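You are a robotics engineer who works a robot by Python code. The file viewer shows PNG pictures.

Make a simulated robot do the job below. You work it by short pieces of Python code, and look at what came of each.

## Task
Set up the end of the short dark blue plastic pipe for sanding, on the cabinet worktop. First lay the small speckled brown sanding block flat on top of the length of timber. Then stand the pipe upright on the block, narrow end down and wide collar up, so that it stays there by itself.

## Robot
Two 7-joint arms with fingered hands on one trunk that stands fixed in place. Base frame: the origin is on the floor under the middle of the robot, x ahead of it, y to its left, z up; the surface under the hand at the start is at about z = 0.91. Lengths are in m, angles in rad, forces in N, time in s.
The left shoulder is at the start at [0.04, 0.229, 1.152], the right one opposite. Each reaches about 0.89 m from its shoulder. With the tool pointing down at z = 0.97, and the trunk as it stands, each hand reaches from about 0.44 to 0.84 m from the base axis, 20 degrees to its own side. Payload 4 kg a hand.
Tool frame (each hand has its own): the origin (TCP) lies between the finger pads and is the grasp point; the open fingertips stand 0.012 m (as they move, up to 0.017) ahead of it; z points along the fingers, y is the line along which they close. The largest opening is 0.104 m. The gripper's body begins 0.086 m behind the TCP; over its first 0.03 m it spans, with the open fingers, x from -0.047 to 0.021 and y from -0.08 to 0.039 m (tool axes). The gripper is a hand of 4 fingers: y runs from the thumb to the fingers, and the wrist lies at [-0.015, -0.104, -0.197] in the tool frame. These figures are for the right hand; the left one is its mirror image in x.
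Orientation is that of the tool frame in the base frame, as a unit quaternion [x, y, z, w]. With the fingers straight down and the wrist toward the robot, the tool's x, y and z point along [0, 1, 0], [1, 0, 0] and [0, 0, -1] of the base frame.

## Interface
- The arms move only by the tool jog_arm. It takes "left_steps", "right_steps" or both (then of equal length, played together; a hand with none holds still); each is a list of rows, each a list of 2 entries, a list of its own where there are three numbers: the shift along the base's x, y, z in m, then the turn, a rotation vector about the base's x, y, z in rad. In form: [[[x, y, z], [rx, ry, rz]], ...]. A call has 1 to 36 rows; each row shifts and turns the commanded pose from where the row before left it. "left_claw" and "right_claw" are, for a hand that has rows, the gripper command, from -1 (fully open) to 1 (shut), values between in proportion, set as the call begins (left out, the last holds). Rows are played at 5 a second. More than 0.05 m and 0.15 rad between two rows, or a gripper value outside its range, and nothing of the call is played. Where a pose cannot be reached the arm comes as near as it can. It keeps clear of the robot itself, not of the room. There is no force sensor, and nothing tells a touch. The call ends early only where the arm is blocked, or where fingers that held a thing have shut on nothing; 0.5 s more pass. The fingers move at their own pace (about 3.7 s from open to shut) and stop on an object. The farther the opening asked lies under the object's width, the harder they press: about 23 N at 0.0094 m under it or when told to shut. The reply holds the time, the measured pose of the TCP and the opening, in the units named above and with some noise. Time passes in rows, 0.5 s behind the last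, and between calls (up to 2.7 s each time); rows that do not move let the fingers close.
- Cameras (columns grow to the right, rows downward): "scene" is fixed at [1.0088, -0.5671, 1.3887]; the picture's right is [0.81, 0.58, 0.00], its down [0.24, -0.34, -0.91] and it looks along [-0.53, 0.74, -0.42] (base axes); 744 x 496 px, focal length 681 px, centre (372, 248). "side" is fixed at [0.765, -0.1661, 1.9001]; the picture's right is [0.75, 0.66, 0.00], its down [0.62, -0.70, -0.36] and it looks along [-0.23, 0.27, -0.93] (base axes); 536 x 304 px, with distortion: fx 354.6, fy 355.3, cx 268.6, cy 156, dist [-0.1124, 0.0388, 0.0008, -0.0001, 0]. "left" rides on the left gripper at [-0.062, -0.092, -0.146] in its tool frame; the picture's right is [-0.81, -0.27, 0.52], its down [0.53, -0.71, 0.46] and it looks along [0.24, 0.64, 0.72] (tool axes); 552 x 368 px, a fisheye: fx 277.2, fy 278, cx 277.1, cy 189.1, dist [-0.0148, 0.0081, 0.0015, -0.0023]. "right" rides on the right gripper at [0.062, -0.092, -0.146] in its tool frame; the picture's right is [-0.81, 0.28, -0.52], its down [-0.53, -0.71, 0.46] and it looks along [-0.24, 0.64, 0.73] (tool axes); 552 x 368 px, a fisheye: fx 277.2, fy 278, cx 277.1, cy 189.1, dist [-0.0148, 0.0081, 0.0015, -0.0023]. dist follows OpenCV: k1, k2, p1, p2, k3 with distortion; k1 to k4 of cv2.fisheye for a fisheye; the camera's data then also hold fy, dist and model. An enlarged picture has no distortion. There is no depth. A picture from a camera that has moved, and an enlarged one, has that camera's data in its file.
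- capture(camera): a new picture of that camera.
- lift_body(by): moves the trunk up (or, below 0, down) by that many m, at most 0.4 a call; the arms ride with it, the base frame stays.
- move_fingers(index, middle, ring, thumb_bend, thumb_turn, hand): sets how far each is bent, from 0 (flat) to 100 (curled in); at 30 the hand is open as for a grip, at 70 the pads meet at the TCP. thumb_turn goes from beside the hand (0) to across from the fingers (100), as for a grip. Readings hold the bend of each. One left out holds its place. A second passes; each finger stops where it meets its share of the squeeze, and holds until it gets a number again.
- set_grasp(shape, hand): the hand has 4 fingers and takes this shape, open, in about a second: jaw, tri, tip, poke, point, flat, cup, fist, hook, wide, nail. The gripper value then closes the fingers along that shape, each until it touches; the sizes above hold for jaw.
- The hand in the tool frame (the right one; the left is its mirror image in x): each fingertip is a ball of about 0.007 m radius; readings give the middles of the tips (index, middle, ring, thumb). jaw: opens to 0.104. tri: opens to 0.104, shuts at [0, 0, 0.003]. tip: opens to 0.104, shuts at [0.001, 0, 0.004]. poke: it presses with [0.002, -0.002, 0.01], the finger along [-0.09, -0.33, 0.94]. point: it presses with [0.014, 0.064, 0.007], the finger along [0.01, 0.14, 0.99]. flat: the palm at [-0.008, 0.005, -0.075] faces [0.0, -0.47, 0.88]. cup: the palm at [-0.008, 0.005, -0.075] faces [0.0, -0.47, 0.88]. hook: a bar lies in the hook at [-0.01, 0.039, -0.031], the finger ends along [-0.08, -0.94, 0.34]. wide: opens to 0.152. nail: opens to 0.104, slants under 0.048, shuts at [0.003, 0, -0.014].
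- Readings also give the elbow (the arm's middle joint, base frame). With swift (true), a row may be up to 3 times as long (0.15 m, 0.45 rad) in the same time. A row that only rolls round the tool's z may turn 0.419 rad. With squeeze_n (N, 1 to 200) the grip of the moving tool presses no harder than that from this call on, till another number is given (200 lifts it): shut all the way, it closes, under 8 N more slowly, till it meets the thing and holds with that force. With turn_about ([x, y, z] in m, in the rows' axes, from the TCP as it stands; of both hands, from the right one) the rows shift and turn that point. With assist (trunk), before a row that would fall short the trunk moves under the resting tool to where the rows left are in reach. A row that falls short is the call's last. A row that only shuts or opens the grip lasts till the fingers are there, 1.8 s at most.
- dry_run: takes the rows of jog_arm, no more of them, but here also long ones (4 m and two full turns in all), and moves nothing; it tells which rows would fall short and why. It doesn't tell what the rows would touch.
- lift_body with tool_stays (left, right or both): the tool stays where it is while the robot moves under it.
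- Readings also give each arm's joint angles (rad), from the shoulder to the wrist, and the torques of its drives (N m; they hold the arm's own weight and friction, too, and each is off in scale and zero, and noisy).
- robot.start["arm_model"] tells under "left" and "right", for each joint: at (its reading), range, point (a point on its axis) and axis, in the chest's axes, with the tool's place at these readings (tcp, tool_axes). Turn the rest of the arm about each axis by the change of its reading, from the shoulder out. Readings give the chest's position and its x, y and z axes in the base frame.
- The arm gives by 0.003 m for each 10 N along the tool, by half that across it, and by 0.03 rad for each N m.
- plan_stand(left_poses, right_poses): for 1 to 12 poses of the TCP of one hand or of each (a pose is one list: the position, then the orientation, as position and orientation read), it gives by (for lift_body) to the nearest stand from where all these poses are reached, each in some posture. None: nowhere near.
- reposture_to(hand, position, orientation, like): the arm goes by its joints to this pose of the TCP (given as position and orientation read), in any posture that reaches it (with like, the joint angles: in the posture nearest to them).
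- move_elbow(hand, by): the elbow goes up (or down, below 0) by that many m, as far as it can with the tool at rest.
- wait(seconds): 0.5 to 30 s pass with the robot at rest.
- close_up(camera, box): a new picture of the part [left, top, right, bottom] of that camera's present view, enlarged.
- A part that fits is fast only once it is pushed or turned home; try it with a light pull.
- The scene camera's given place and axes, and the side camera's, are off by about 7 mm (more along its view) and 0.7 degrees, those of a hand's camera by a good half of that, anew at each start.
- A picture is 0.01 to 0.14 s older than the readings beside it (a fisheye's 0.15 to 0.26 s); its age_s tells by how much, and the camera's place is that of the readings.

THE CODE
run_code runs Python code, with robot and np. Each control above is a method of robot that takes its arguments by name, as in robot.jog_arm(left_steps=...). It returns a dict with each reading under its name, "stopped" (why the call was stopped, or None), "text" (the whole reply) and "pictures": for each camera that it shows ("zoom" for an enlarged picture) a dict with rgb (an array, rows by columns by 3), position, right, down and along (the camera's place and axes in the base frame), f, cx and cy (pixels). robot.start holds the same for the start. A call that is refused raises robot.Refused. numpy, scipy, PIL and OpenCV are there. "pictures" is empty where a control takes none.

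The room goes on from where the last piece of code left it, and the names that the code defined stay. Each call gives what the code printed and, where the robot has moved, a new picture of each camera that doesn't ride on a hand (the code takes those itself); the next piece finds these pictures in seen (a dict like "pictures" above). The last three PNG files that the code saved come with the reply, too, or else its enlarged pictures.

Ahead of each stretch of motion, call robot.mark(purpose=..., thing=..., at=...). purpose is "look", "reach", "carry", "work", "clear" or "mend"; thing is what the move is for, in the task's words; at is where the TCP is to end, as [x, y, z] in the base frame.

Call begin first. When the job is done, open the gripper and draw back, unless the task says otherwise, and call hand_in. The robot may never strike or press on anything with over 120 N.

Request:
begin()

```text
The code runs in /workdir/runs/start0.
t: 0.0
left_position: [0.5804, 0.2374, 1.2195]
left_orientation: [0.706, 0.708, 0.001, -0.002]
left_gripper_width: 0.1036
left_shape: jaw
left_bend: [30.0, 30.0, 30.0, 30.0, 97.0]
left_fingertips: [[-0.0063, 0.0584, 0.0026], [0.0114, 0.0587, 0.0034], [0.0286, 0.0598, 0.0009], [0.0, -0.0592, 0.0017]]
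left_joint angles: [1.637, 0.663, -0.799, 1.632, 1.103, -1.939, 0.698]
left_joint torques: [12.75, 0.87, 8.52, 0.93, -0.17, 0.4, -0.17]
left_elbow: [0.3211, 0.4231, 1.1946]
right_position: [0.5512, -0.2347, 1.2339]
right_orientation: [0.707, 0.707, -0.001, 0.002]
right_gripper_width: 0.1037
right_shape: jaw
right_bend: [30.0, 30.0, 30.0, 30.0, 97.0]
right_fingertips: [[0.0058, 0.0575, 0.003], [-0.0109, 0.0592, 0.0045], [-0.0279, 0.0593, -0.0001], [0.0006, -0.0594, 0.002]]
right_joint angles: [1.81, 0.766, -1.005, 1.702, -1.847, 1.864, -2.334]
right_joint torques: [19.0, -3.42, 6.31, -1.57, -0.25, -0.26, -0.16]
right_elbow: [0.2954, -0.4494, 1.2318]
trunk travel left (down, up): [-0.358, 0.149]
chest position: [0.016, 0.0002, 1.1516]
chest axes: [[0.9999, 0.0004, -0.0137], [-0.0004, 1.0, 0.0], [0.0137, 0.0, 0.9999]]
at 0 s; pictures: scene, side
```

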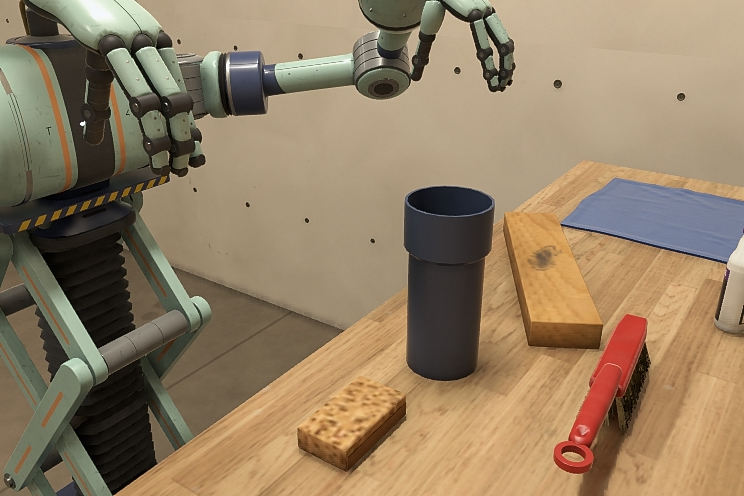

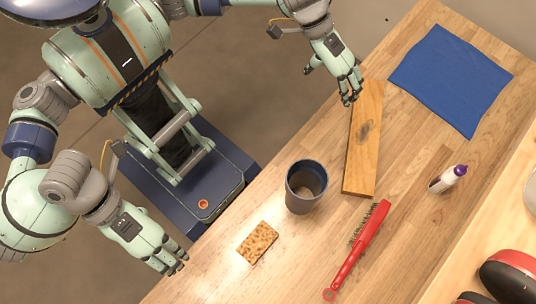

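```python
import numpy as np, cv2
from PIL import Image
S=robot.start
print(S.keys())
for c,p in S['pictures'].items():
    print(c,{k:v for k,v in p.items() if k!='rgb'})
print(S['arm_model'])
z={}
z['blk']=robot.close_up(camera='scene',box=[270,360,450,480])['pictures']['zoom']
z['pipe']=robot.close_up(camera='scene',box=[300,170,630,390])['pictures']['zoom']
z['tim']=robot.close_up(camera='scene',box=[440,200,680,360])['pictures']['zoom']
for k,p in z.items():
    print(k,p['rgb'].shape,{a:v for a,v in p.items() if a!='rgb'})
```

```text
dict_keys(['stopped', 'text', 't', 'left_position', 'left_orientation', 'left_gripper_width', 'left_shape', 'left_bend', 'left_fingertips', 'left_joint angles', 'left_joint torques', 'left_elbow', 'right_position', 'right_orientation', 'right_gripper_width', 'right_shape', 'right_bend', 'right_fingertips', 'right_joint angles', 'right_joint torques', 'right_elbow', 'trunk travel left (down, up)', 'chest position', 'chest axes', 'pictures', 'arm_model'])
scene {'position': array([ 1.0088, -0.5671,  1.3887]), 'right': array([0.8147, 0.5799, 0.    ]), 'down': array([ 0.2444, -0.3433, -0.9069]), 'along': array([-0.5259,  0.7388, -0.4214]), 'f': 681.4, 'cx': 372.0, 'cy': 248.0, 'age_s': 0.101}
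right {'position': array([ 0.4581, -0.1705,  1.3797]), 'right': array([ 0.275 , -0.8095,  0.5187]), 'down': array([-0.714 , -0.5332, -0.4536]), 'along': array([ 0.6438, -0.2456, -0.7246]), 'f': 277.2, 'cx': 277.1, 'cy': 189.1, 'fy': 278.0, 'dist': array([-0.0148,  0.0081,  0.0015, -0.0023]), 'model': 'fisheye', 'age_s': 0.173}
left {'position': array([0.488 , 0.1754, 1.3651]), 'right': array([-0.2728, -0.8107, -0.518 ]), 'down': array([-0.7154,  0.531 , -0.4543]), 'along': array([ 0.6433,  0.2466, -0.7248]), 'f': 277.2, 'cx': 277.1, 'cy': 189.1, 'fy': 278.0, 'dist': array([-0.0148,  0.0081,  0.0015, -0.0023]), 'model': 'fisheye', 'age_s': 0.229}
side {'position': array([ 0.765 , -0.1661,  1.9001]), 'right': array([0.7506, 0.6607, 0.    ]), 'down': array([ 0.6177, -0.7017, -0.3551]), 'along': array([-0.2346,  0.2665, -0.9348]), 'f': 354.6, 'cx': 268.6, 'cy': 156.0, 'fy': 355.3, 'dist': array([-1.124e-01,  3.880e-02,  8.000e-04, -1.000e-04,  0.000e+00]), 'model': 'radial', 'age_s': 0.095}
{'left': {'at': [1.63747, 0.66288, -0.80006, 1.63118, 1.10235, -1.93819, 0.69848], 'range': [[-1.15192, 2.96706], [-0.40143, 2.56563], [-2.56563, 2.56563], [0.03491, 2.51327], [-2.86234, 2.86234], [-2.00713, 2.00713], [-3.00197, 3.00197]], 'point': [[0.0242, 0.1579, 0.0007], [0.0242, 0.2289, 0.0007], [0.1054, 0.2925, 0.0072], [0.3066, 0.4237, 0.0447], [0.3651, 0.3806, 0.1211], [0.4372, 0.2516, 0.2766], [0.4715, 0.2518, 0.2336]], 'axis': [[0.0, -1.0, 0.0], [-0.0803, 0.0, 0.9968], [-0.7857, -0.6154, -0.0633], [0.4849, -0.5491, -0.6807], [-0.3361, 0.6016, -0.7247], [-0.5015, -0.7656, -0.403], [-0.6233, -0.0033, 0.782]], 'slides': [False, False, False, False, False, False, False], 'tcp': [0.547, 0.2373, 0.0822], 'tool_axes': [[-0.0017, 1.0, 0.0028], [0.9996, 0.0017, 0.0272], [0.0272, 0.0029,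 -0.9996]]}, 'right': {'at': [1.80903, 0.76655, -1.00444, 1.70187, -1.84621, 1.86366, -2.33385], 'range': [[-1.15192, 2.96706], [-0.40143, 2.56563], [-2.56563, 2.56563], [0.03491, 2.51327], [-2.86234, 2.86234], [-2.00713, 2.00713], [-3.00197, 3.00197]], 'point': [[0.0242, -0.1579, 0.0007], [0.0242, -0.2289, 0.0007], [0.0963, -0.3006, 0.0193], [0.2777, -0.4494, 0.0828], [0.3346, -0.3979, 0.1551], [0.4072, -0.2491, 0.2916], [0.4415, -0.2493, 0.2486]], 'axis': [[0.0, -1.0, 0.0], [0.2493, 0.0, -0.9684], [0.6976, -0.6936, 0.1796], [-0.5708, -0.3865, 0.7245], [0.3381, 0.6934, 0.6363], [-0.5648, 0.6904, -0.4521], [0.6231, -0.0025, -0.7822]], 'slides': [False, False, False, False, False, False, False], 'tcp': [0.5169, -0.2347, 0.0972], 'tool_axes': [[0.0007, 1.0, -0.0026], [0.9996, -0.0006, 0.0269], [0.0269, -0.0026, -0.9996]]}}
blk (496, 744, 3) {'position': array([ 1.0088, -0.5671,  1.3887]), 'right': array([0.8147, 0.5799, 0.    ]), 'down': array([ 0.2444, -0.3433, -0.9069]), 'along': array([-0.5259,  0.7388, -0.4214]), 'f': 2816.3, 'cx': 421.6, 'cy': -462.9, 'age_s': 0.101}
pipe (496, 744, 3) {'position': array([ 1.0088, -0.5671,  1.3887]), 'right': array([0.8147, 0.5799, 0.    ]), 'down': array([ 0.2444, -0.3433, -0.9069]), 'along': array([-0.5259,  0.7388, -0.4214]), 'f': 1536.2, 'cx': 162.3, 'cy': 175.9, 'age_s': 0.101}
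tim (496, 744, 3) {'position': array([ 1.0088, -0.5671,  1.3887]), 'right': array([0.8147, 0.5799, 0.    ]), 'down': array([ 0.2444, -0.3433, -0.9069]), 'along': array([-0.5259,  0.7388, -0.4214]), 'f': 2112.3, 'cx': -210.8, 'cy': 148.8, 'age_s': 0.101}
at 0 s; pictures: 002_zoom.png, 003_zoom.png, 004_zoom.png
```

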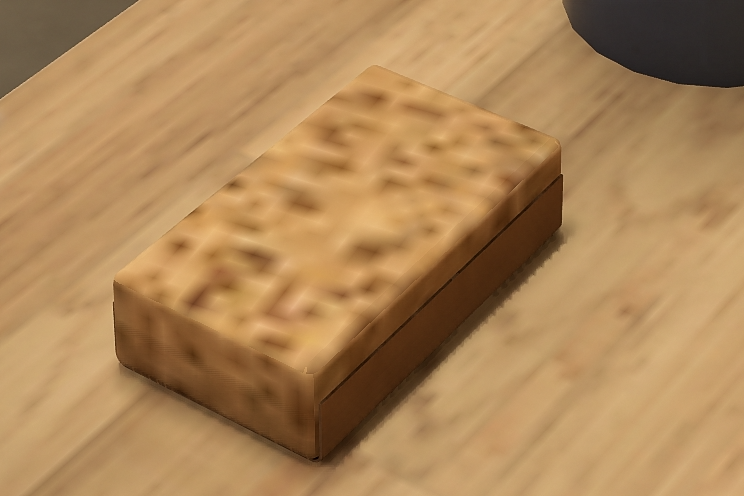

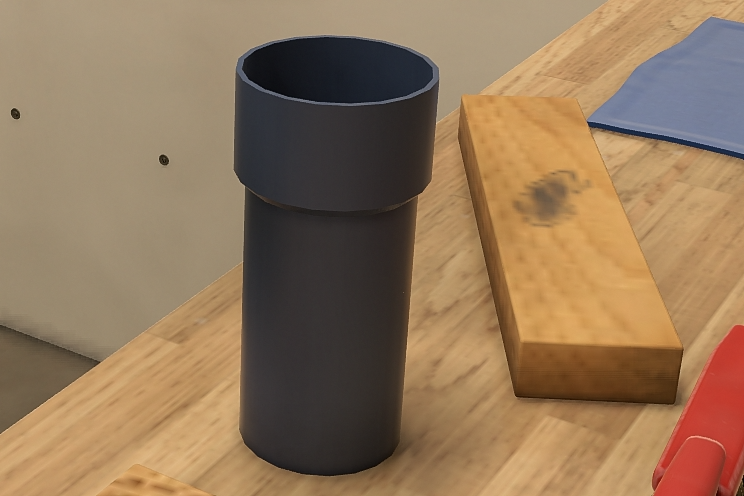

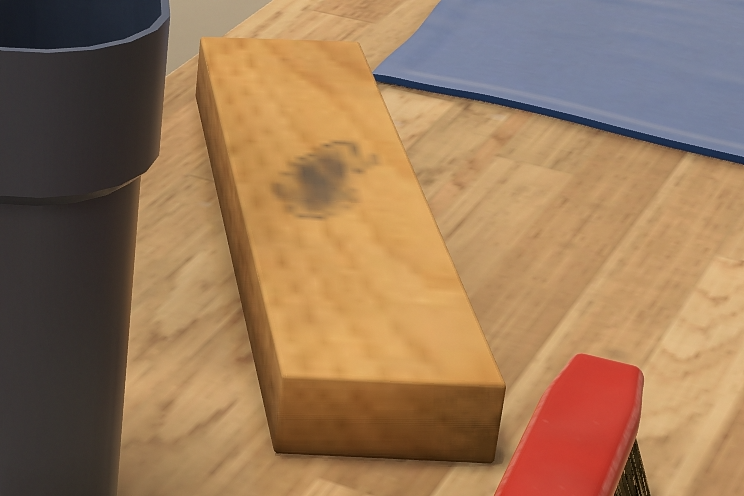

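```python
z['sblk']=robot.close_up(camera='side',box=[215,205,310,275])['pictures']['zoom']
z['spipe']=robot.close_up(camera='side',box=[260,150,365,220])['pictures']['zoom']
z['stim']=robot.close_up(camera='side',box=[280,65,470,205])['pictures']['zoom']
for k in ['sblk','spipe','stim']:
    p=z[k];print(k,p['rgb'].shape,{a:v for a,v in p.items() if a!='rgb'})
```

```text
sblk (306, 536, 3) {'position': array([ 0.765 , -0.1661,  1.9001]), 'right': array([0.7506, 0.6607, 0.    ]), 'down': array([ 0.6177, -0.7017, -0.3551]), 'along': array([-0.2346,  0.2665, -0.9348]), 'f': 1519.6, 'cx': 294.5, 'cy': -210.2, 'age_s': 0.095}
spipe (306, 536, 3) {'position': array([ 0.765 , -0.1661,  1.9001]), 'right': array([0.7506, 0.6607, 0.    ]), 'down': array([ 0.6177, -0.7017, -0.3551]), 'along': array([-0.2346,  0.2665, -0.9348]), 'f': 1538.4, 'cx': 75.1, 'cy': 26.1, 'age_s': 0.095}
stim (306, 536, 3) {'position': array([ 0.765 , -0.1661,  1.9001]), 'right': array([0.7506, 0.6607, 0.    ]), 'down': array([ 0.6177, -0.7017, -0.3551]), 'along': array([-0.2346,  0.2665, -0.9348]), 'f': 746.6, 'cx': 34.8, 'cy': 199.7, 'age_s': 0.095}
at 0 s; pictures: 005_zoom.png, 006_zoom.png, 007_zoom.png
```

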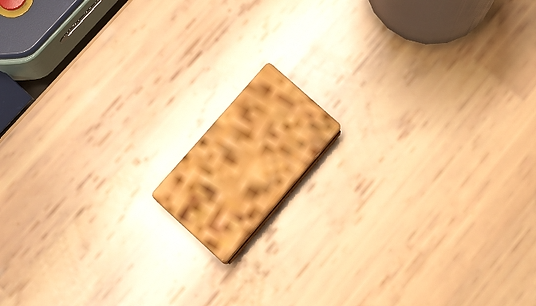

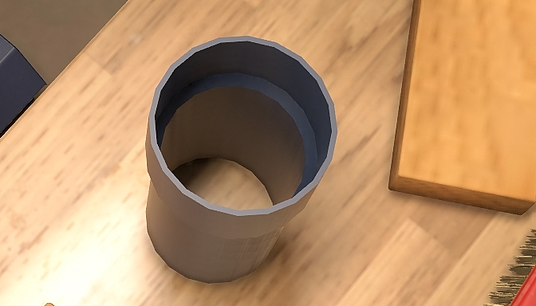

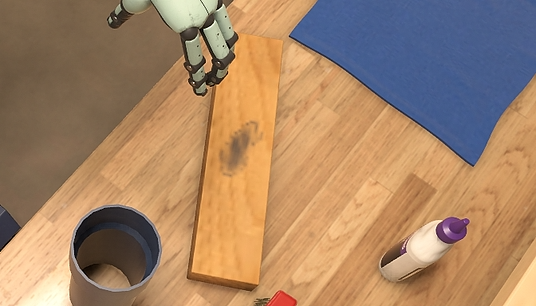

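```python
for c in ['left','right']:
    p=robot.capture(camera=c)['pictures'][c]; z[c+'0']=p
    Image.fromarray(p['rgb']).resize((1104,736),Image.LANCZOS).save(c+'0.png')
```

```text
at 0 s; pictures: left0.png, right0.png
```

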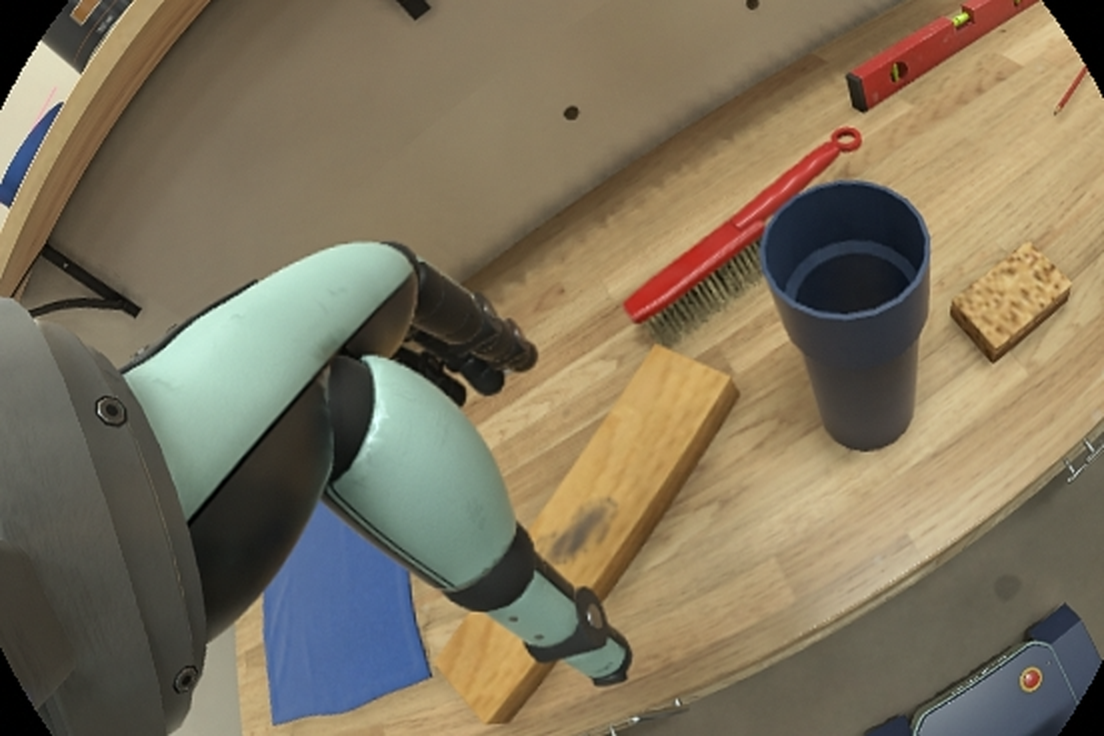

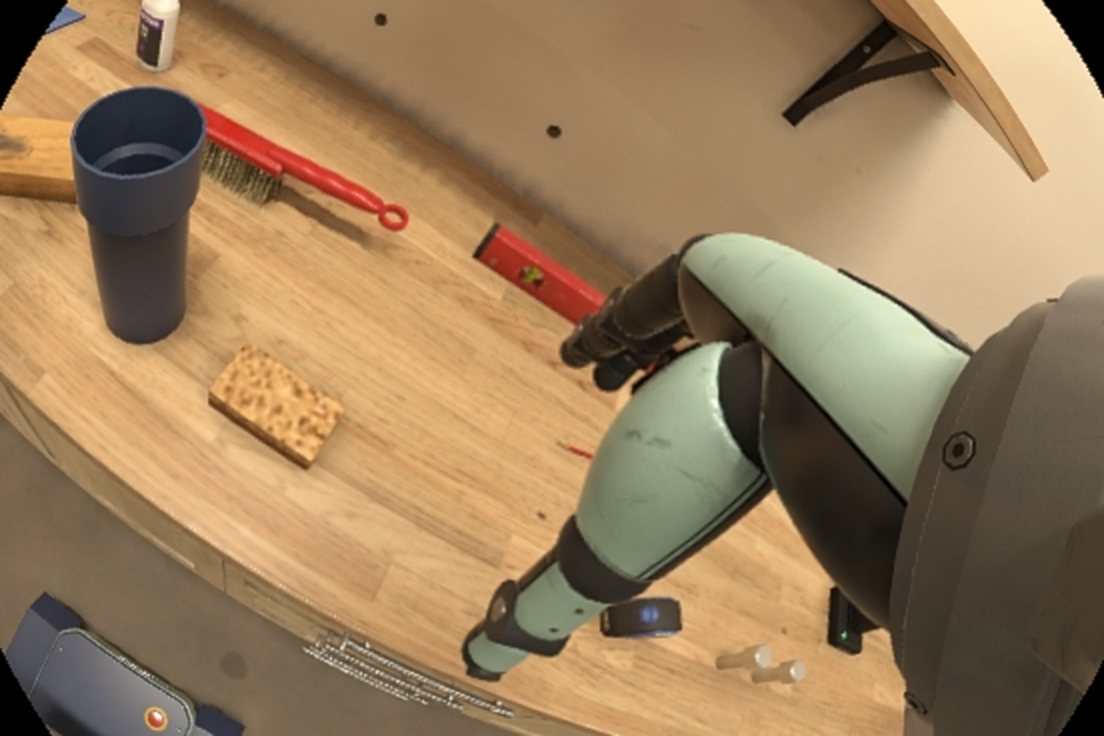

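```python
z['rblk']=robot.close_up(camera='right',box=[85,160,195,245])['pictures']['zoom']
z['lblk']=robot.close_up(camera='left',box=[455,110,550,190])['pictures']['zoom']
z['ltim']=robot.close_up(camera='left',box=[200,160,390,366])['pictures']['zoom']
for k in ['rblk','lblk','ltim']:
    p=z[k];print(k,p['rgb'].shape,{a:v for a,v in p.items() if a!='rgb'})
```

```text
rblk (552, 552, 3) {'position': array([ 0.4581, -0.1705,  1.3797]), 'right': array([ 0.275 , -0.8095,  0.5187]), 'down': array([-0.714 , -0.5332, -0.4536]), 'along': array([ 0.6438, -0.2456, -0.7246]), 'f': 1011.0, 'cx': 860.8, 'cy': 215.2, 'age_s': 0.173}
lblk (552, 552, 3) {'position': array([0.488 , 0.1754, 1.3651]), 'right': array([-0.2728, -0.8107, -0.518 ]), 'down': array([-0.7154,  0.531 , -0.4543]), 'along': array([ 0.6433,  0.2466, -0.7248]), 'f': 643.9, 'cx': -484.3, 'cy': 423.9, 'age_s': 0.229}
ltim (552, 552, 3) {'position': array([0.488 , 0.1754, 1.3651]), 'right': array([-0.2728, -0.8107, -0.518 ]), 'down': array([-0.7154,  0.531 , -0.4543]), 'along': array([ 0.6433,  0.2466, -0.7248]), 'f': 605.3, 'cx': 222.4, 'cy': 67.3, 'age_s': 0.229}
at 0 s; pictures: 010_zoom.png, 011_zoom.png, 012_zoom.png
```

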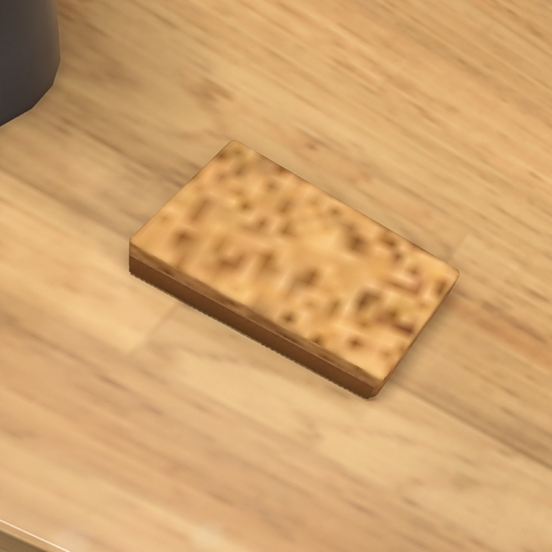

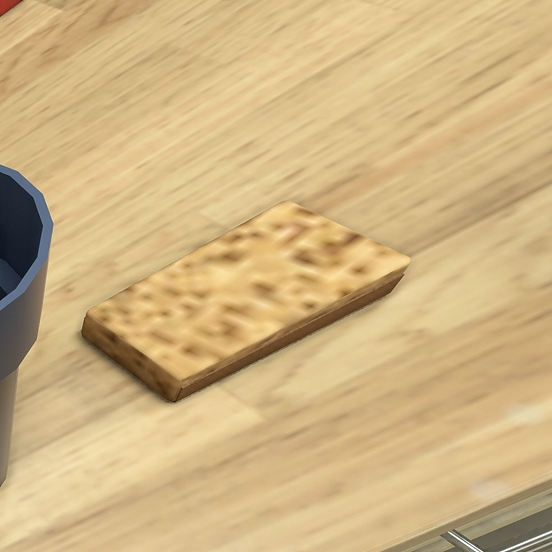

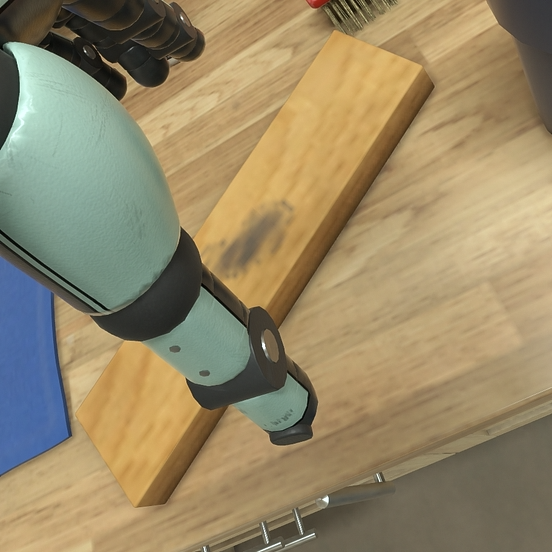

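```python
z['rpipe']=robot.close_up(camera='right',box=[10,35,130,180])['pictures']['zoom']
z['lpipe']=robot.close_up(camera='left',box=[360,80,490,235])['pictures']['zoom']
for k in ['rpipe','lpipe']:
    p=z[k];print(k,p['rgb'].shape,{a:v for a,v in p.items() if a!='rgb'})
```

```text
rpipe (552, 552, 3) {'position': array([ 0.4581, -0.1705,  1.3797]), 'right': array([ 0.275 , -0.8095,  0.5187]), 'down': array([-0.714 , -0.5332, -0.4536]), 'along': array([ 0.6438, -0.2456, -0.7246]), 'f': 261.8, 'cx': 561.3, 'cy': 561.3, 'age_s': 0.173}
lpipe (552, 552, 3) {'position': array([0.488 , 0.1754, 1.3651]), 'right': array([-0.2728, -0.8107, -0.518 ]), 'down': array([-0.7154,  0.531 , -0.4543]), 'along': array([ 0.6433,  0.2466, -0.7248]), 'f': 736.4, 'cx': -225.5, 'cy': 395.6, 'age_s': 0.229}
at 0 s; pictures: 013_zoom.png, 014_zoom.png
```

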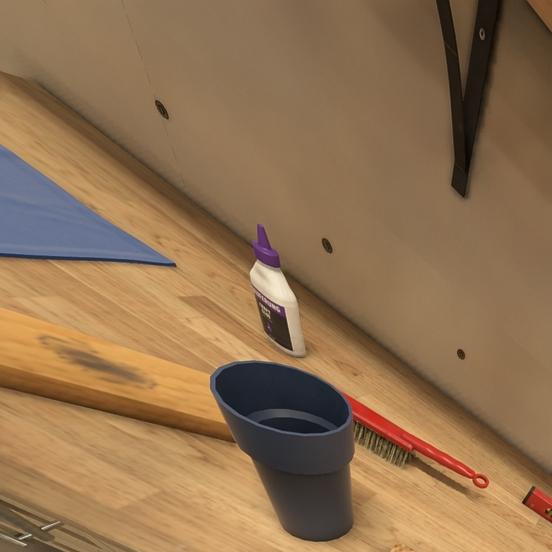

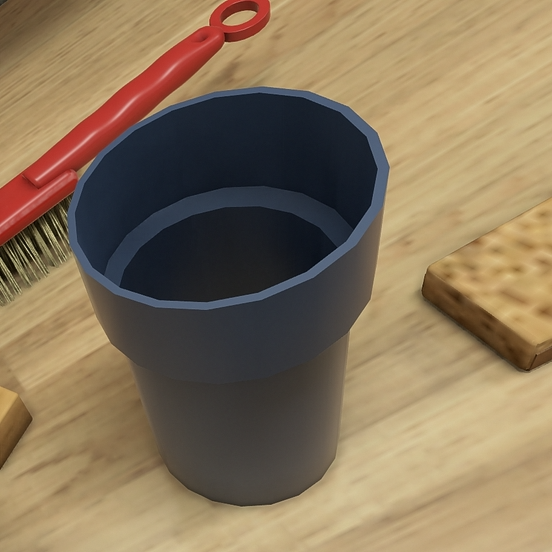

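```python
from scipy.optimize import least_squares
from scipy.spatial.transform import Rotation as Ro
np.set_printoptions(precision=4,suppress=True)
def camR(p): return np.array([p['right'],p['down'],p['along']]).T
def proj(p,X,d=np.zeros(6)):
    R0=camR(p); R=R0@Ro.from_rotvec(d[3:]).as_matrix(); c=p['position']+R0@d[:3]
    q=(np.atleast_2d(X)-c)@R
    return np.c_[p['f']*q[:,0]/q[:,2]+p['cx'],p.get('fy',p['f'])*q[:,1]/q[:,2]+p['cy']]
def ray(p,uv,d=np.zeros(6)):
    R0=camR(p); R=R0@Ro.from_rotvec(d[3:]).as_matrix(); c=p['position']+R0@d[:3]
    v=R@np.array([(uv[0]-p['cx'])/p['f'],(uv[1]-p['cy'])/p.get('fy',p['f']),1]); return c,v/np.linalg.norm(v)
def onz(p,uv,zz,d=np.zeros(6)):
    c,v=ray(p,uv,d); return c+v*(zz-c[2])/v[2]
camof={'blk':0,'pipe':0,'tim':0,'sblk':1,'spipe':1,'stim':1,'rblk':2,'rpipe':2,'lblk':3,'ltim':3,'lpipe':3}
obs={'blk':{'A':(375,64),'B':(562,140),'C':(315,374),'D':(112,279),'b':(563,226),'c':(319,461),'d':(116,361)},
'sblk':{'A':(269,62),'B':(341,125),'C':(226,264),'D':(151,195)},
'rblk':{'A':(129,240),'B':(233,138),'C':(461,271),'D':(380,382),'a':(129,273),'d':(372,400)},
'lblk':{'A':(181,381),'B':(85,314),'C':(288,200),'D':(412,259),'a':(173,402),'b':(81,334)},
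'tim':{'E':(281,377),'F':(505,386),'G':(360,42),'H':(200,38),'e':(275,453),'f':(494,462)},
'stim':{'E':(191,272),'F':(258,284),'G':(283,39)},
'spipe':{'E':(398,176),'e':(389,189)},
'ltim':{'E':(423,66),'F':(335,30),'G':(75,414),'H':(135,506),'e':(434,86),'h':(165,504)}}
rim={'pipe':[(236,68),(243,56),(262,44),(292,37),(328,35),(366,38),(402,46),(427,57),(439,70),(434,84),(414,96),(380,104),(340,105),(297,102),(262,92),(241,81)],
'spipe':[(220,38),(249,36),(277,43),(302,57),(322,78),(334,104),(337,131),(331,159),(316,184),(295,203),(268,213),(238,215),(209,208),(183,193),(163,171),(151,145),(149,117),(155,90),(170,66),(193,48)],
'lpipe':[(69,222),(78,183),(104,147),(141,117),(182,97),(222,88),(262,86),(308,91),(349,106),(378,132),(389,167),(381,207),(354,247),(310,280),(258,302),(206,310),(158,307),(115,292),(84,264)]}
bot={'pipe':[(240,434),(251,452),(273,466),(303,474),(336,475),(367,469),(389,457),(399,440)],
'spipe':[(147,228),(155,251),(171,269),(192,280),(216,283),(240,277),(260,265)],
'lpipe':[(168,472),(187,491),(213,502),(243,506),(272,504),(299,496),(321,481),(335,461)],
'rblk':[(59,61),(53,85),(33,108),(0,125)]}
def box(c,yaw,L,W,zt,h,names):
    u=np.array([np.cos(yaw),np.sin(yaw),0]); v=np.array([np.sin(yaw),-np.cos(yaw),0]); o={}
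    for n,(a,b) in zip(names,[(1,-1),(1,1),(-1,1),(-1,-1)]):
        P=np.array([c[0],c[1],zt])+a*L/2*u+b*W/2*v
        o[n.lower()]=P;o[n]=P+[0,0,h]
    return o
def res(x):
    zt=x[0]; pts=box(x[1:3],x[3],x[4],x[5],zt,x[6],'ABCD'); pts.update(box(x[7:9],x[9],x[10],x[11],zt,x[12],'HGFE'))
    pc=x[13:15];H,R1,R0=x[15:18]; D=x[18:].reshape(4,6); r=[]
    for k,o in obs.items():
        for n,uv in o.items():
            r+=list((proj(z[k],pts[n],D[camof[k]])[0]-uv)/2)
    for dd,zz,rr in [(rim,zt+H,R1),(bot,zt,R0)]:
        for k,l in dd.items():
            for uv in l:
                r.append((np.linalg.norm(onz(z[k],uv,zz,D[camof[k]])[:2]-pc)-rr)/0.0012)
    for i in range(4):
        s=1 if i<2 else .6
        r+=list(D[i,:3]/(np.array([.004,.004,.006])*s))+list(D[i,3:]/(.007*s))
    r.append((zt-.91)/.01)
    return np.array(r)
x0=np.r_[.91,.6,-.07,1.57,.11,.065,.03,.65,.3,2.1,.3,.08,.03,.6,.06,.2,.05,.04,np.zeros(24)]
sol=least_squares(res,x0);X=sol.x
sd=np.sqrt(np.diag(np.linalg.inv(sol.jac.T@sol.jac)))
for n,a,b in zip('zt bx by byaw bL bW bH tx ty tyaw tL tW tH px py pH pR1 pR0'.split(),X,sd):print(n,round(a,4),round(b,4))
D=X[18:].reshape(4,6);print(D,sol.cost);print(np.round(sol.fun,1))
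```

```text
zt 0.91 0.0032
bx 0.6594 0.002
by -0.0978 0.0018
byaw 1.5705 0.0037
bL 0.1087 0.0007
bW 0.0615 0.0005
bH 0.0266 0.0004
tx 0.6892 0.0024
ty 0.3511 0.0029
tyaw 2.0909 0.0033
tL 0.3806 0.0024
tW 0.0888 0.0008
tH 0.0361 0.0007
px 0.6691 0.002
py 0.0726 0.0018
pH 0.2109 0.0013
pR1 0.05 0.0003
pR0 0.0445 0.0004
[[ 0.0022  0.0006  0.0045  0.0099  0.0074  0.005 ]
 [-0.0003 -0.0047 -0.0031 -0.0031 -0.0034  0.0053]
 [ 0.0014  0.      0.0019  0.001   0.0021 -0.0036]
 [ 0.0008  0.0002  0.0006 -0.0022  0.0023  0.0011]] 30.21386018226473
[-0.8  0.2  0.7  1.2 -0.3  0.3  0.8 -1.2 -0.8 -0.7 -1.3  1.   1.3  0.7
 -0.4  0.   0.3  0.7 -0.2 -0.7  0.4 -0.4 -0.9  1.3  0.2  0.4 -0.1 -0.3
  1.4 -1.  -0.8 -1.2 -0.   0.2  0.4 -0.3  0.4 -1.3 -1.1 -0.1  1.2  0.9
 -1.1  0.9 -0.3  0.9  0.7 -0.1  0.2  0.3 -0.4  0.4  0.5 -0.1 -0.4 -0.4
 -0.4  0.2  0.3 -0.   0.5  0.4 -0.1  0.5  0.2 -0.5 -0.5  0.1 -0.2 -0.1
 -0.4 -0.3 -0.  -0.3  0.   0.7  0.5 -0.   0.  -0.1 -0.3 -1.   0.1  0.5
  0.2 -0.2 -0.3  0.2  0.4 -0.1 -0.1  0.1 -0.8  0.5  0.2  0.8 -0.5 -0.3
 -0.4 -0.1  0.2  0.1 -0.1 -0.3 -0.2  0.3  0.  -0.  -0.   0.1  0.2  0.4
 -0.1 -0.1 -0.2 -0.5 -0.7 -0.4  0.   0.9  1.3  0.5 -0.4 -0.5 -0.2 -0.
 -0.2 -0.2  0.2  0.5  0.8  0.5  0.3 -0.2 -0.9 -0.2  0.6  1.   0.7  0.2
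  0.2  0.3 -0.3 -0.8 -0.2 -0.1 -0.2 -0.5 -0.9 -0.3  0.5  1.1  0.5 -0.3
 -0.3  0.1  0.2 -0.1 -0.3  0.1 -0.1 -0.9  0.5  0.1  0.7  1.4  1.1  0.7
 -0.1 -1.2 -0.5 -0.4 -0.5  0.8  0.6  0.   0.5  0.2  0.5 -0.9  0.3  0.1
  0.2 -0.5  0.6  0.3  0. ]
at 0 s; pictures: none, as the robot has not moved
```

```python
z['lh']=robot.close_up(camera='scene',box=[380,0,545,110])['pictures']['zoom']
z['rh']=robot.close_up(camera='scene',box=[0,0,285,190])['pictures']['zoom']
z['slh']=robot.close_up(camera='side',box=[250,0,400,115])['pictures']['zoom']
def drawtool(p,pos,q,d,name):
    im=p['rgb'].copy(); R=Ro.from_quat(q).as_matrix()
    for y in [-.05,.05]:
        P=np.array([np.array(pos)+R@[0,y,zz] for zz in np.arange(0.01,-.071,-.01)])
        for uv in proj(p,P,d): cv2.circle(im,tuple(int(round(a)) for a in uv),2,(255,0,0),-1)
    Image.fromarray(im).save(name)
drawtool(z['lh'],S['left_position'],S['left_orientation'],D[0],'a.png')
drawtool(z['rh'],S['right_position'],S['right_orientation'],D[0],'b.png')
drawtool(z['slh'],S['left_position'],S['left_orientation'],D[1],'c.png')
```

```text
at 0 s; pictures: a.png, b.png, c.png
```

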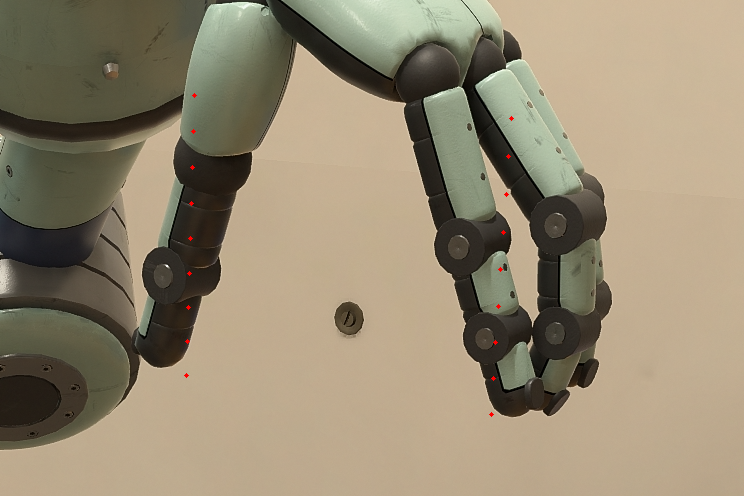

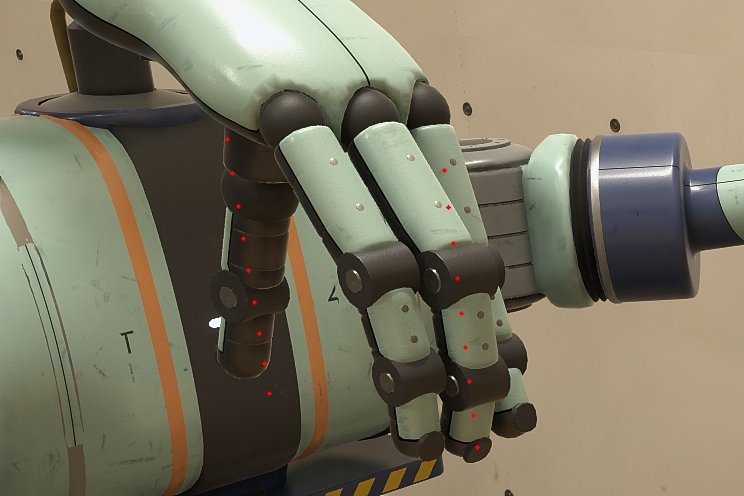

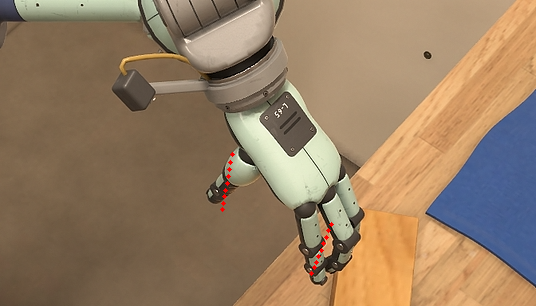

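```python
from scipy.interpolate import CubicSpline, PchipInterpolator, BSpline
from scipy.spatial.transform import Slerp
Rdown=Ro.from_matrix(np.array([[0,1,0],[1,0,0],[0,0,-1.]]).T)
def Rz(a): return Ro.from_rotvec([0,0,a])
def Rside(deg):
    a=np.radians(deg); return Ro.from_matrix(np.array([[0,0,-1.],[-np.sin(a),np.cos(a),0],[np.cos(a),np.sin(a),0]]).T)
def pose(p,R): return [float(v) for v in list(p)+list(R.as_quat())]
tyaw=X[9]; tu=np.array([np.cos(tyaw),np.sin(tyaw),0])
T=np.array([X[7],X[8],0])-0.0*tu
print(T)
for a in [-30,-45,-60,-75]:
  for b in [-20,-35,-50]:
    r=robot.plan_stand(left_poses=[pose([.659,-.104,.933],Rdown),pose(T+[0,0,.969],Rz(.52)*Rdown),pose([.669,.073,1.04],Rside(a)),pose(T+[0,0,1.103],Rside(b))])
    print(a,b,r['text'])
def path(p0,R0,ctrl,R1,step=0.04,rstep=0.12,rspan=(0,1),nmin=3):
    P=np.array([p0]+list(ctrl),float);n=len(P);k=min(3,n-1)
    kn=np.r_[np.zeros(k),np.linspace(0,1,n-k+1),np.ones(k)]
    u=np.linspace(0,1,600);C=BSpline(kn,P,k)(u)
    s=np.r_[0,np.cumsum(np.linalg.norm(np.diff(C,axis=0),axis=1))];L=s[-1];s=s/L if L>1e-9 else u
    rv=(R1*R0.inv()).as_rotvec()
    for N in range(nmin,200):
        t=np.linspace(0,1,N+1); tm=(t[1:]+t[:-1])/2
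        v=np.minimum(1,np.minimum(tm,1-tm)/0.25); v=np.sin(v*np.pi/2); f=np.r_[0,np.cumsum(v)];f/=f[-1]
        Q=np.array([np.interp(f,s,C[:,i]) for i in range(3)]).T
        g=np.clip((f-rspan[0])/(rspan[1]-rspan[0]),0,1)
        if rspan!=(0,1): g=.5*g+.5*(3*g*g-2*g**3)
        if np.linalg.norm(np.diff(Q,axis=0),axis=1).max()<=step and np.diff(g).max()*np.linalg.norm(rv)<=rstep: break
    rows=[[list(map(float,Q[i+1]-Q[i])),list(map(float,rv*(g[i+1]-g[i])))] for i in range(N)]
    return rows,Q,[Ro.from_rotvec(rv*a)*R0 for a in g]
cp=np.array(S['left_position']);cR=Ro.from_quat(S['left_orientation'])
rows,Q,Rs=path(cp,cR,[[.60,.05,1.225],[.65,-.11,1.21],[.659,-.106,1.10],[.659,-.104,1.0]],Rdown)
print(len(rows));print(Q)
r=robot.dry_run(left_steps=rows);print(r)
```

```text
[0.6892 0.3511 0.    ]
-30 -20 by: 0.0
-30 -35 by: 0.0
-30 -50 by: 0.0
-45 -20 by: 0.0
-45 -35 by: 0.0
-45 -50 by: 0.0
-60 -20 by: 0.0
-60 -35 by: 0.0
-60 -50 by: 0.0
-75 -20 by: 0.0
-75 -35 by: 0.0
-75 -50 by: 0.0
16
[[ 0.5804  0.2374  1.2195]
 [ 0.5812  0.2298  1.2197]
 [ 0.5836  0.2081  1.2203]
 [ 0.5875  0.1756  1.2209]
 [ 0.5927  0.1373  1.2212]
 [ 0.5987  0.0985  1.2207]
 [ 0.6055  0.0598  1.2192]
 [ 0.6135  0.0214  1.2158]
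 [ 0.6228 -0.0163  1.2094]
 [ 0.6336 -0.0519  1.1971]
 [ 0.6446 -0.0814  1.1739]
 [ 0.6524 -0.0979  1.1394]
 [ 0.6564 -0.1037  1.1007]
 [ 0.6582 -0.1049  1.0622]
 [ 0.6589 -0.1046  1.0295]
 [ 0.659  -0.1042  1.0077]
 [ 0.659  -0.104   1.    ]]
{'stopped': None, 'text': 'every row is in reach\nleft fingertips at the last pose, as now bent (base frame): [[0.715, -0.11, 0.997], [0.716, -0.093, 0.996], [0.717, -0.076, 1.0], [0.598, -0.104, 0.997]]', 'every row is in reach': '', 'left fingertips at the last pose, as now bent (base frame)': [[0.715, -0.11, 0.997], [0.716, -0.093, 0.996], [0.717, -0.076, 1.0], [0.598, -0.104, 0.997]], 'pictures': {}}
at 0 s; pictures: scene, side
```

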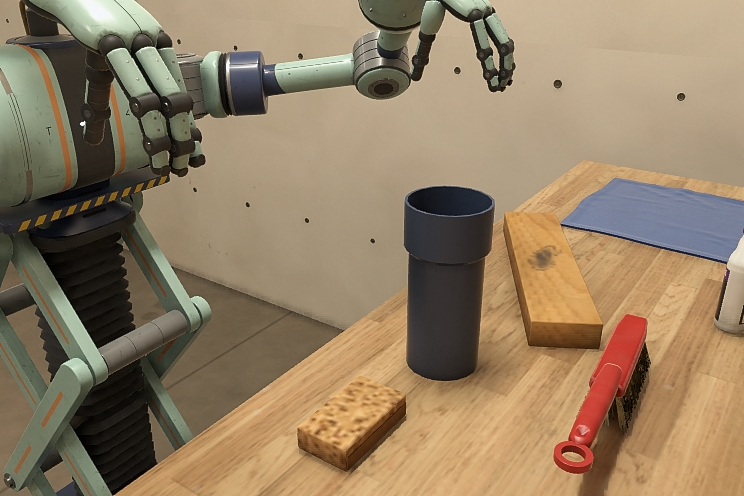

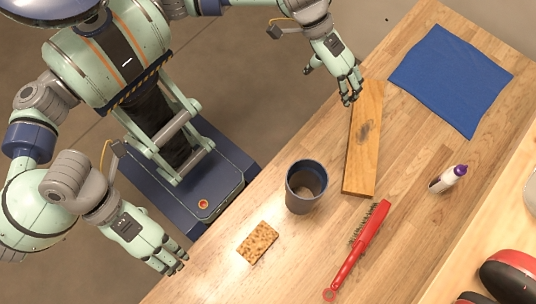

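```python
def show(r):
    print('stopped',r['stopped'])
    for k in ['t','left_position','left_orientation','left_gripper_width','left_shape','left_bend','left_fingertips','left_joint angles','left_joint torques','left_elbow','chest position']: print(k,r.get(k))
def go(ctrl,R1=None,claw=None,step=0.04,rstep=0.12,rspan=(0,1),nmin=3,**kw):
    global cp,cR,last
    R1=cR if R1 is None else R1
    rows,Q,Rs=path(cp,cR,ctrl,R1,step,rstep,rspan,nmin)
    a=dict(left_steps=rows,**kw)
    if claw is not None:a['left_claw']=claw
    last=robot.jog_arm(**a); cp=Q[-1].copy();cR=R1
    print('rows',len(rows),'cmd',cp);show(last);return last
ctrl=[[.60,.05,1.22],[.65,-.075,1.21],[.659,-.075,1.08],[.659,-.102,1.03],[.659,-.102,.985]]
rows,Q,Rs=path(cp,cR,ctrl,Rdown);print(Q)
d=robot.dry_run(left_steps=rows+[[[0,0,-.052],[0,0,0]]]);print(d['text'])
if d['text'].startswith('every'):
    robot.mark(purpose='reach',thing='sanding block',at=[.659,-.102,.933])
    go(ctrl,Rdown,claw=-0.7)
    p=robot.capture(camera='left')['pictures']['left'];z['l1']=p
    Image.fromarray(p['rgb']).resize((1104,736),Image.LANCZOS).save('a.png')
    z['l1z']=robot.close_up(camera='left',box=[210,130,420,340])['pictures']['zoom'];Image.fromarray(z['l1z']['rgb']).save('b.png')
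    z['s1']=robot.close_up(camera='scene',box=[230,270,530,470])['pictures']['zoom'];Image.fromarray(z['s1']['rgb']).save('c.png')
```

```text
[[ 0.5804  0.2374  1.2195]
 [ 0.5812  0.2298  1.2195]
 [ 0.5836  0.2083  1.2195]
 [ 0.5875  0.176   1.2194]
 [ 0.5928  0.1381  1.219 ]
 [ 0.5991  0.0996  1.2181]
 [ 0.6065  0.0613  1.2163]
 [ 0.6156  0.0235  1.2127]
 [ 0.6268 -0.0132  1.2055]
 [ 0.6399 -0.0458  1.1892]
 [ 0.6503 -0.0671  1.1587]
 [ 0.6555 -0.0765  1.1213]
 [ 0.6578 -0.0831  1.0829]
 [ 0.6588 -0.0931  1.0459]
 [ 0.659  -0.1     1.0142]
 [ 0.659  -0.1019  0.9926]
 [ 0.659  -0.102   0.985 ]]
every row is in reach
left fingertips at the last pose, as now bent (base frame): [[0.715, -0.108, 0.93], [0.716, -0.091, 0.929], [0.717, -0.074, 0.933], [0.598, -0.102, 0.93]]
rows 16 cmd [ 0.659 -0.102  0.985]
stopped None
t 4.5
left_position [0.657, -0.1033, 0.9834]
left_orientation [0.706, 0.708, 0.0, 0.001]
left_gripper_width 0.088
left_shape jaw
left_bend [36.0, 36.0, 36.0, 37.0, 98.0]
left_fingertips [[-0.0069, 0.0518, 0.004], [0.0107, 0.0515, 0.0042], [0.0267, 0.0523, 0.0009], [0.0002, -0.0517, 0.003]]
left_joint angles [1.632, -0.028, -1.546, 1.134, 1.002, -1.363, 1.216]
left_joint torques [15.48, 1.8, 9.87, -0.09, -0.27, 0.21, -0.18]
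left_elbow [0.3836, 0.1896, 1.1731]
chest position [0.016, 0.0002, 1.1511]
at 4 s; pictures: scene, side, a.png, b.png, c.png
```

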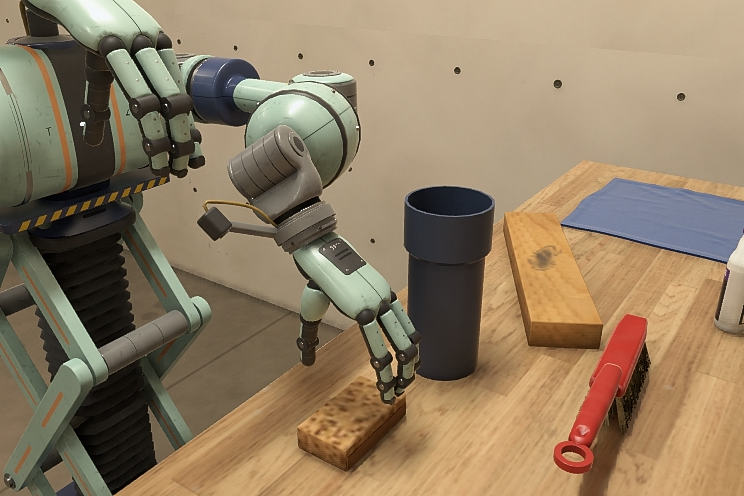

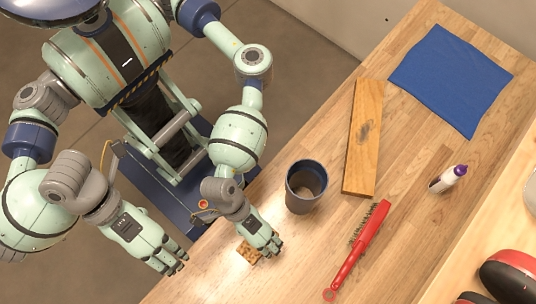

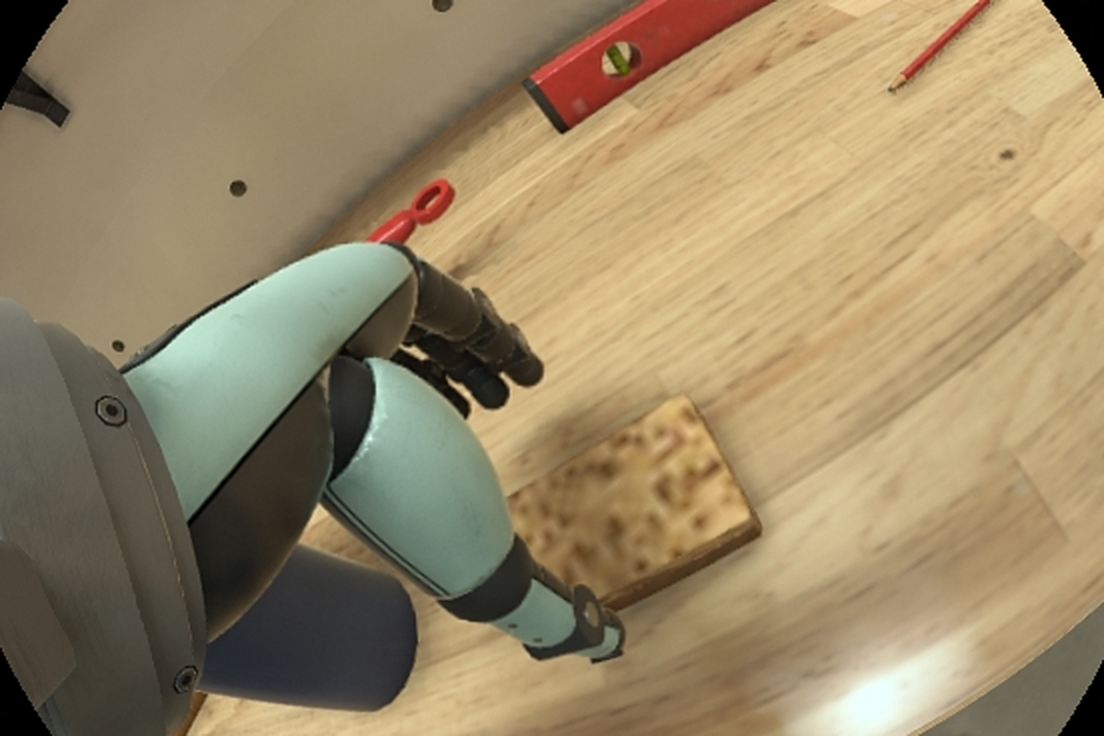

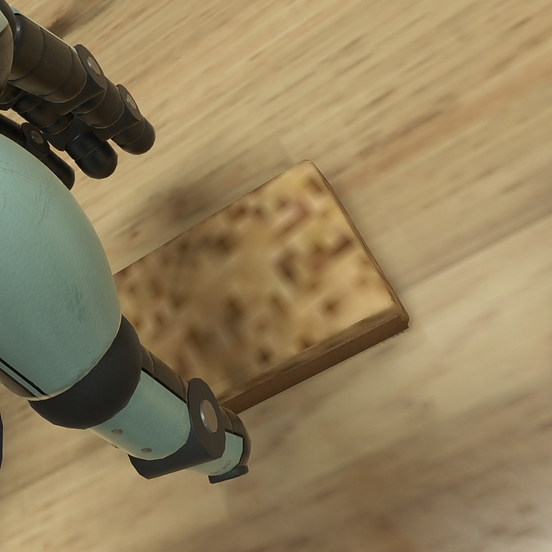

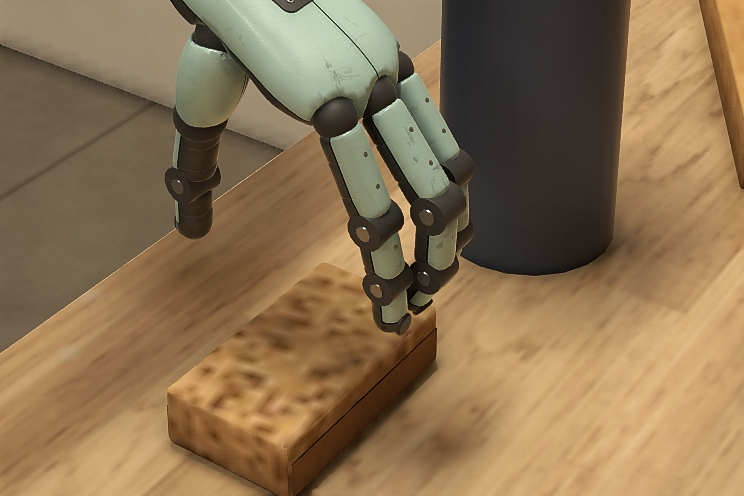

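```python
def tips(r):
    return np.array(r['left_position'])+Ro.from_quat(r['left_orientation']).apply(np.array(r['left_fingertips']))
rr=robot.capture(camera='left');print(rr.keys()); print(rr['pictures']['left']['position'],z['l1z']['position'],z['l1']['position'])
tp=tips(last)
print(proj(z['s1'],tp,D[0]));print(proj(z['l1z'],tp,D[3]))
pts=box(X[1:3],X[3],X[4],X[5],X[0],X[6],'ABCD')
for n in 'CDcd':print(n,proj(z['l1z'],pts[n],D[3]))
camof.update(l1z=3,s1=0,lh=0,rh=0)
obs['l1z']={'C':(307,159),'D':(401,309),'d':(409,328)}
tp0=tips(S);tr0=np.array(S['right_position'])+Ro.from_quat(S['right_orientation']).apply(np.array(S['right_fingertips']))
known=[('s1',tp[3],(194,221),3),('s1',tp[0],(390,317),3),('l1z',tp[0],(135,135),3),('l1z',tp[1],(97,159),3),('lh',tp0[3],(163,343),4),('lh',tp0[0],(511,393),4),('rh',tr0[3],(245,356),4),('rh',tr0[0],(416,437),4)]
def res2(x):
    r=list(res(x));D=x[18:].reshape(4,6)
    for k,P,uv,s in known:r+=list((proj(z[k],P,D[camof[k]])[0]-uv)/s)
    return np.array(r)
sol=least_squares(res2,X);X=sol.x
sd=np.sqrt(np.diag(np.linalg.inv(sol.jac.T@sol.jac)))
for n,a,b in zip('zt bx by byaw bL bW bH tx ty tyaw tL tW tH px py pH pR1 pR0'.split(),X,sd):print(n,round(a,4),round(b,4))
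D=X[18:].reshape(4,6);print(D,sol.cost,sol.fun[-16:])
```

```text
dict_keys(['stopped', 'text', 'taken', 'pictures'])
[ 0.5648 -0.1654  1.1306] [ 0.5648 -0.1654  1.1306] [ 0.5648 -0.1654  1.1306]
[[388.634  320.0991]
 [412.4078 298.0517]
 [435.6065 272.5132]
 [195.8737 225.2707]]
[[144.6746 129.9155]
 [106.6942 156.6712]
 [ 66.9772 174.0838]
 [225.7873 432.6469]]
C [[309.4455 158.4087]]
D [[395.2571 304.2429]]
c [[331.7867 187.0287]]
d [[413.7949 324.5851]]
zt 0.9101 0.0008
bx 0.6616 0.0006
by -0.0964 0.0007
byaw 1.5744 0.003
bL 0.1082 0.0004
bW 0.0615 0.0003
bH 0.0264 0.0004
tx 0.6894 0.0009
ty 0.3477 0.0013
tyaw 2.0965 0.0025
tL 0.3764 0.0014
tW 0.0876 0.0006
tH 0.0355 0.0007
px 0.6711 0.0006
py 0.0735 0.0007
pH 0.2094 0.0006
pR1 0.0496 0.0002
pR0 0.0444 0.0003
[[ 0.0141  0.0015  0.0077  0.0101 -0.0044  0.009 ]
 [ 0.004  -0.0046  0.0038 -0.005  -0.0057  0.004 ]
 [ 0.0006 -0.0013  0.0038  0.003   0.0019 -0.0038]
 [ 0.0002 -0.0013  0.0069 -0.0054  0.0079 -0.0011]] 249.11196703416113 [-1.8423  1.3321 -3.3873  0.9437  2.4861 -1.0401  2.0823  0.0913 -2.03
 -1.4907 -1.8944 -1.9189 -3.3981  2.1758 17.2039 -3.6481]
at 4 s; pictures: none, as the robot has not moved
```

```python
known[-1]=('rh',tr0[2],(416,437),5)
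known=[(k,P,uv,s+1) for k,P,uv,s in known]
sol=least_squares(res2,X);X=sol.x
sd=np.sqrt(np.diag(np.linalg.inv(sol.jac.T@sol.jac)))
for n,a,b in zip('zt bx by byaw bL bW bH tx ty tyaw tL tW tH px py pH pR1 pR0'.split(),X,sd):print(n,round(a,4),round(b,4))
D=X[18:].reshape(4,6);print(D,sol.cost,sol.fun[-16:])
pts=box(X[1:3],X[3],X[4],X[5],X[0],X[6],'ABCD')
for n in 'CDcd':print(n,proj(z['l1z'],pts[n],D[3]))
print(rr['text'])
```

```text
zt 0.9096 0.001
bx 0.6598 0.0008
by -0.099 0.0008
byaw 1.5701 0.003
bL 0.1085 0.0004
bW 0.0616 0.0003
bH 0.0264 0.0004
tx 0.69 0.001
ty 0.3484 0.0015
tyaw 2.0902 0.0026
tL 0.3791 0.0014
tW 0.0885 0.0007
tH 0.0361 0.0007
px 0.6697 0.0007
py 0.0711 0.0009
pH 0.2103 0.0007
pR1 0.0499 0.0002
pR0 0.0444 0.0003
[[ 0.0017  0.0022  0.0051  0.0103  0.0077  0.0054]
 [-0.0005 -0.0035 -0.0007 -0.0038 -0.0036  0.0062]
 [ 0.0017  0.0004  0.0029  0.0004  0.003  -0.0037]
 [ 0.0024 -0.0011  0.0028 -0.0023  0.0043  0.0021]] 42.01853622305186 [ 0.6381  0.3274 -0.0886 -0.0426  0.9558 -0.4292  0.8911  0.3215 -0.3146
 -0.8243 -0.0341 -0.75    0.7812  0.7849  0.2579  0.1862]
C [[308.2222 160.1793]]
D [[394.8883 307.8151]]
c [[330.55   188.5803]]
d [[413.353  327.7503]]
taken
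at 4 s; pictures: none, as the robot has not moved
```

```python
cp=np.array(last['left_position'])
robot.mark(purpose='reach',thing='sanding block',at=[.6598,-.103,.930])
go([[.6598,-.103,.96],[.6598,-.103,.930]],step=.018)
Z=[[[0,0,0],[0,0,0]]]
last=robot.jog_arm(left_steps=Z,left_claw=1,squeeze_n=10);show(last)
z['l2z']=robot.close_up(camera='left',box=[210,130,420,340])['pictures']['zoom']
z['s2']=robot.close_up(camera='scene',box=[240,330,480,490])['pictures']['zoom']
```

```text
rows 4 cmd [ 0.6598 -0.103   0.93  ]
stopped None
t 5.7
left_position [0.6602, -0.1021, 0.9312]
left_orientation [0.706, 0.708, 0.0, 0.001]
left_gripper_width 0.088
left_shape jaw
left_bend [36.0, 36.0, 36.0, 37.0, 98.0]
left_fingertips [[-0.0069, 0.0518, 0.004], [0.0107, 0.0515, 0.0042], [0.0267, 0.0523, 0.0009], [0.0002, -0.0517, 0.003]]
left_joint angles [1.543, -0.031, -1.58, 1.117, 0.93, -1.302, 1.243]
left_joint torques [15.46, 1.2, 9.88, 1.15, -0.38, 0.18, -0.14]
left_elbow [0.384, 0.1898, 1.1417]
chest position [0.0162, 0.0002, 1.1511]
stopped None
t 9.2
left_position [0.6602, -0.1021, 0.9315]
left_orientation [0.706, 0.708, 0.0, 0.001]
left_gripper_width 0.0
left_shape jaw
left_bend [70.0, 71.0, 71.0, 70.0, 100.0]
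left_fingertips [[-0.0061, 0.0039, 0.0034], [0.0103, 0.0028, 0.0042], [0.0269, 0.0037, 0.0004], [-0.0001, -0.0083, 0.0045]]
left_joint angles [1.545, -0.03, -1.58, 1.117, 0.93, -1.302, 1.243]
left_joint torques [15.6, 0.77, 9.71, 0.78, -0.34, 0.23, -0.16]
left_elbow [0.384, 0.1898, 1.1417]
chest position [0.016, 0.0002, 1.1511]
at 9 s; pictures: scene, side, 041_zoom.png, 042_zoom.png
```

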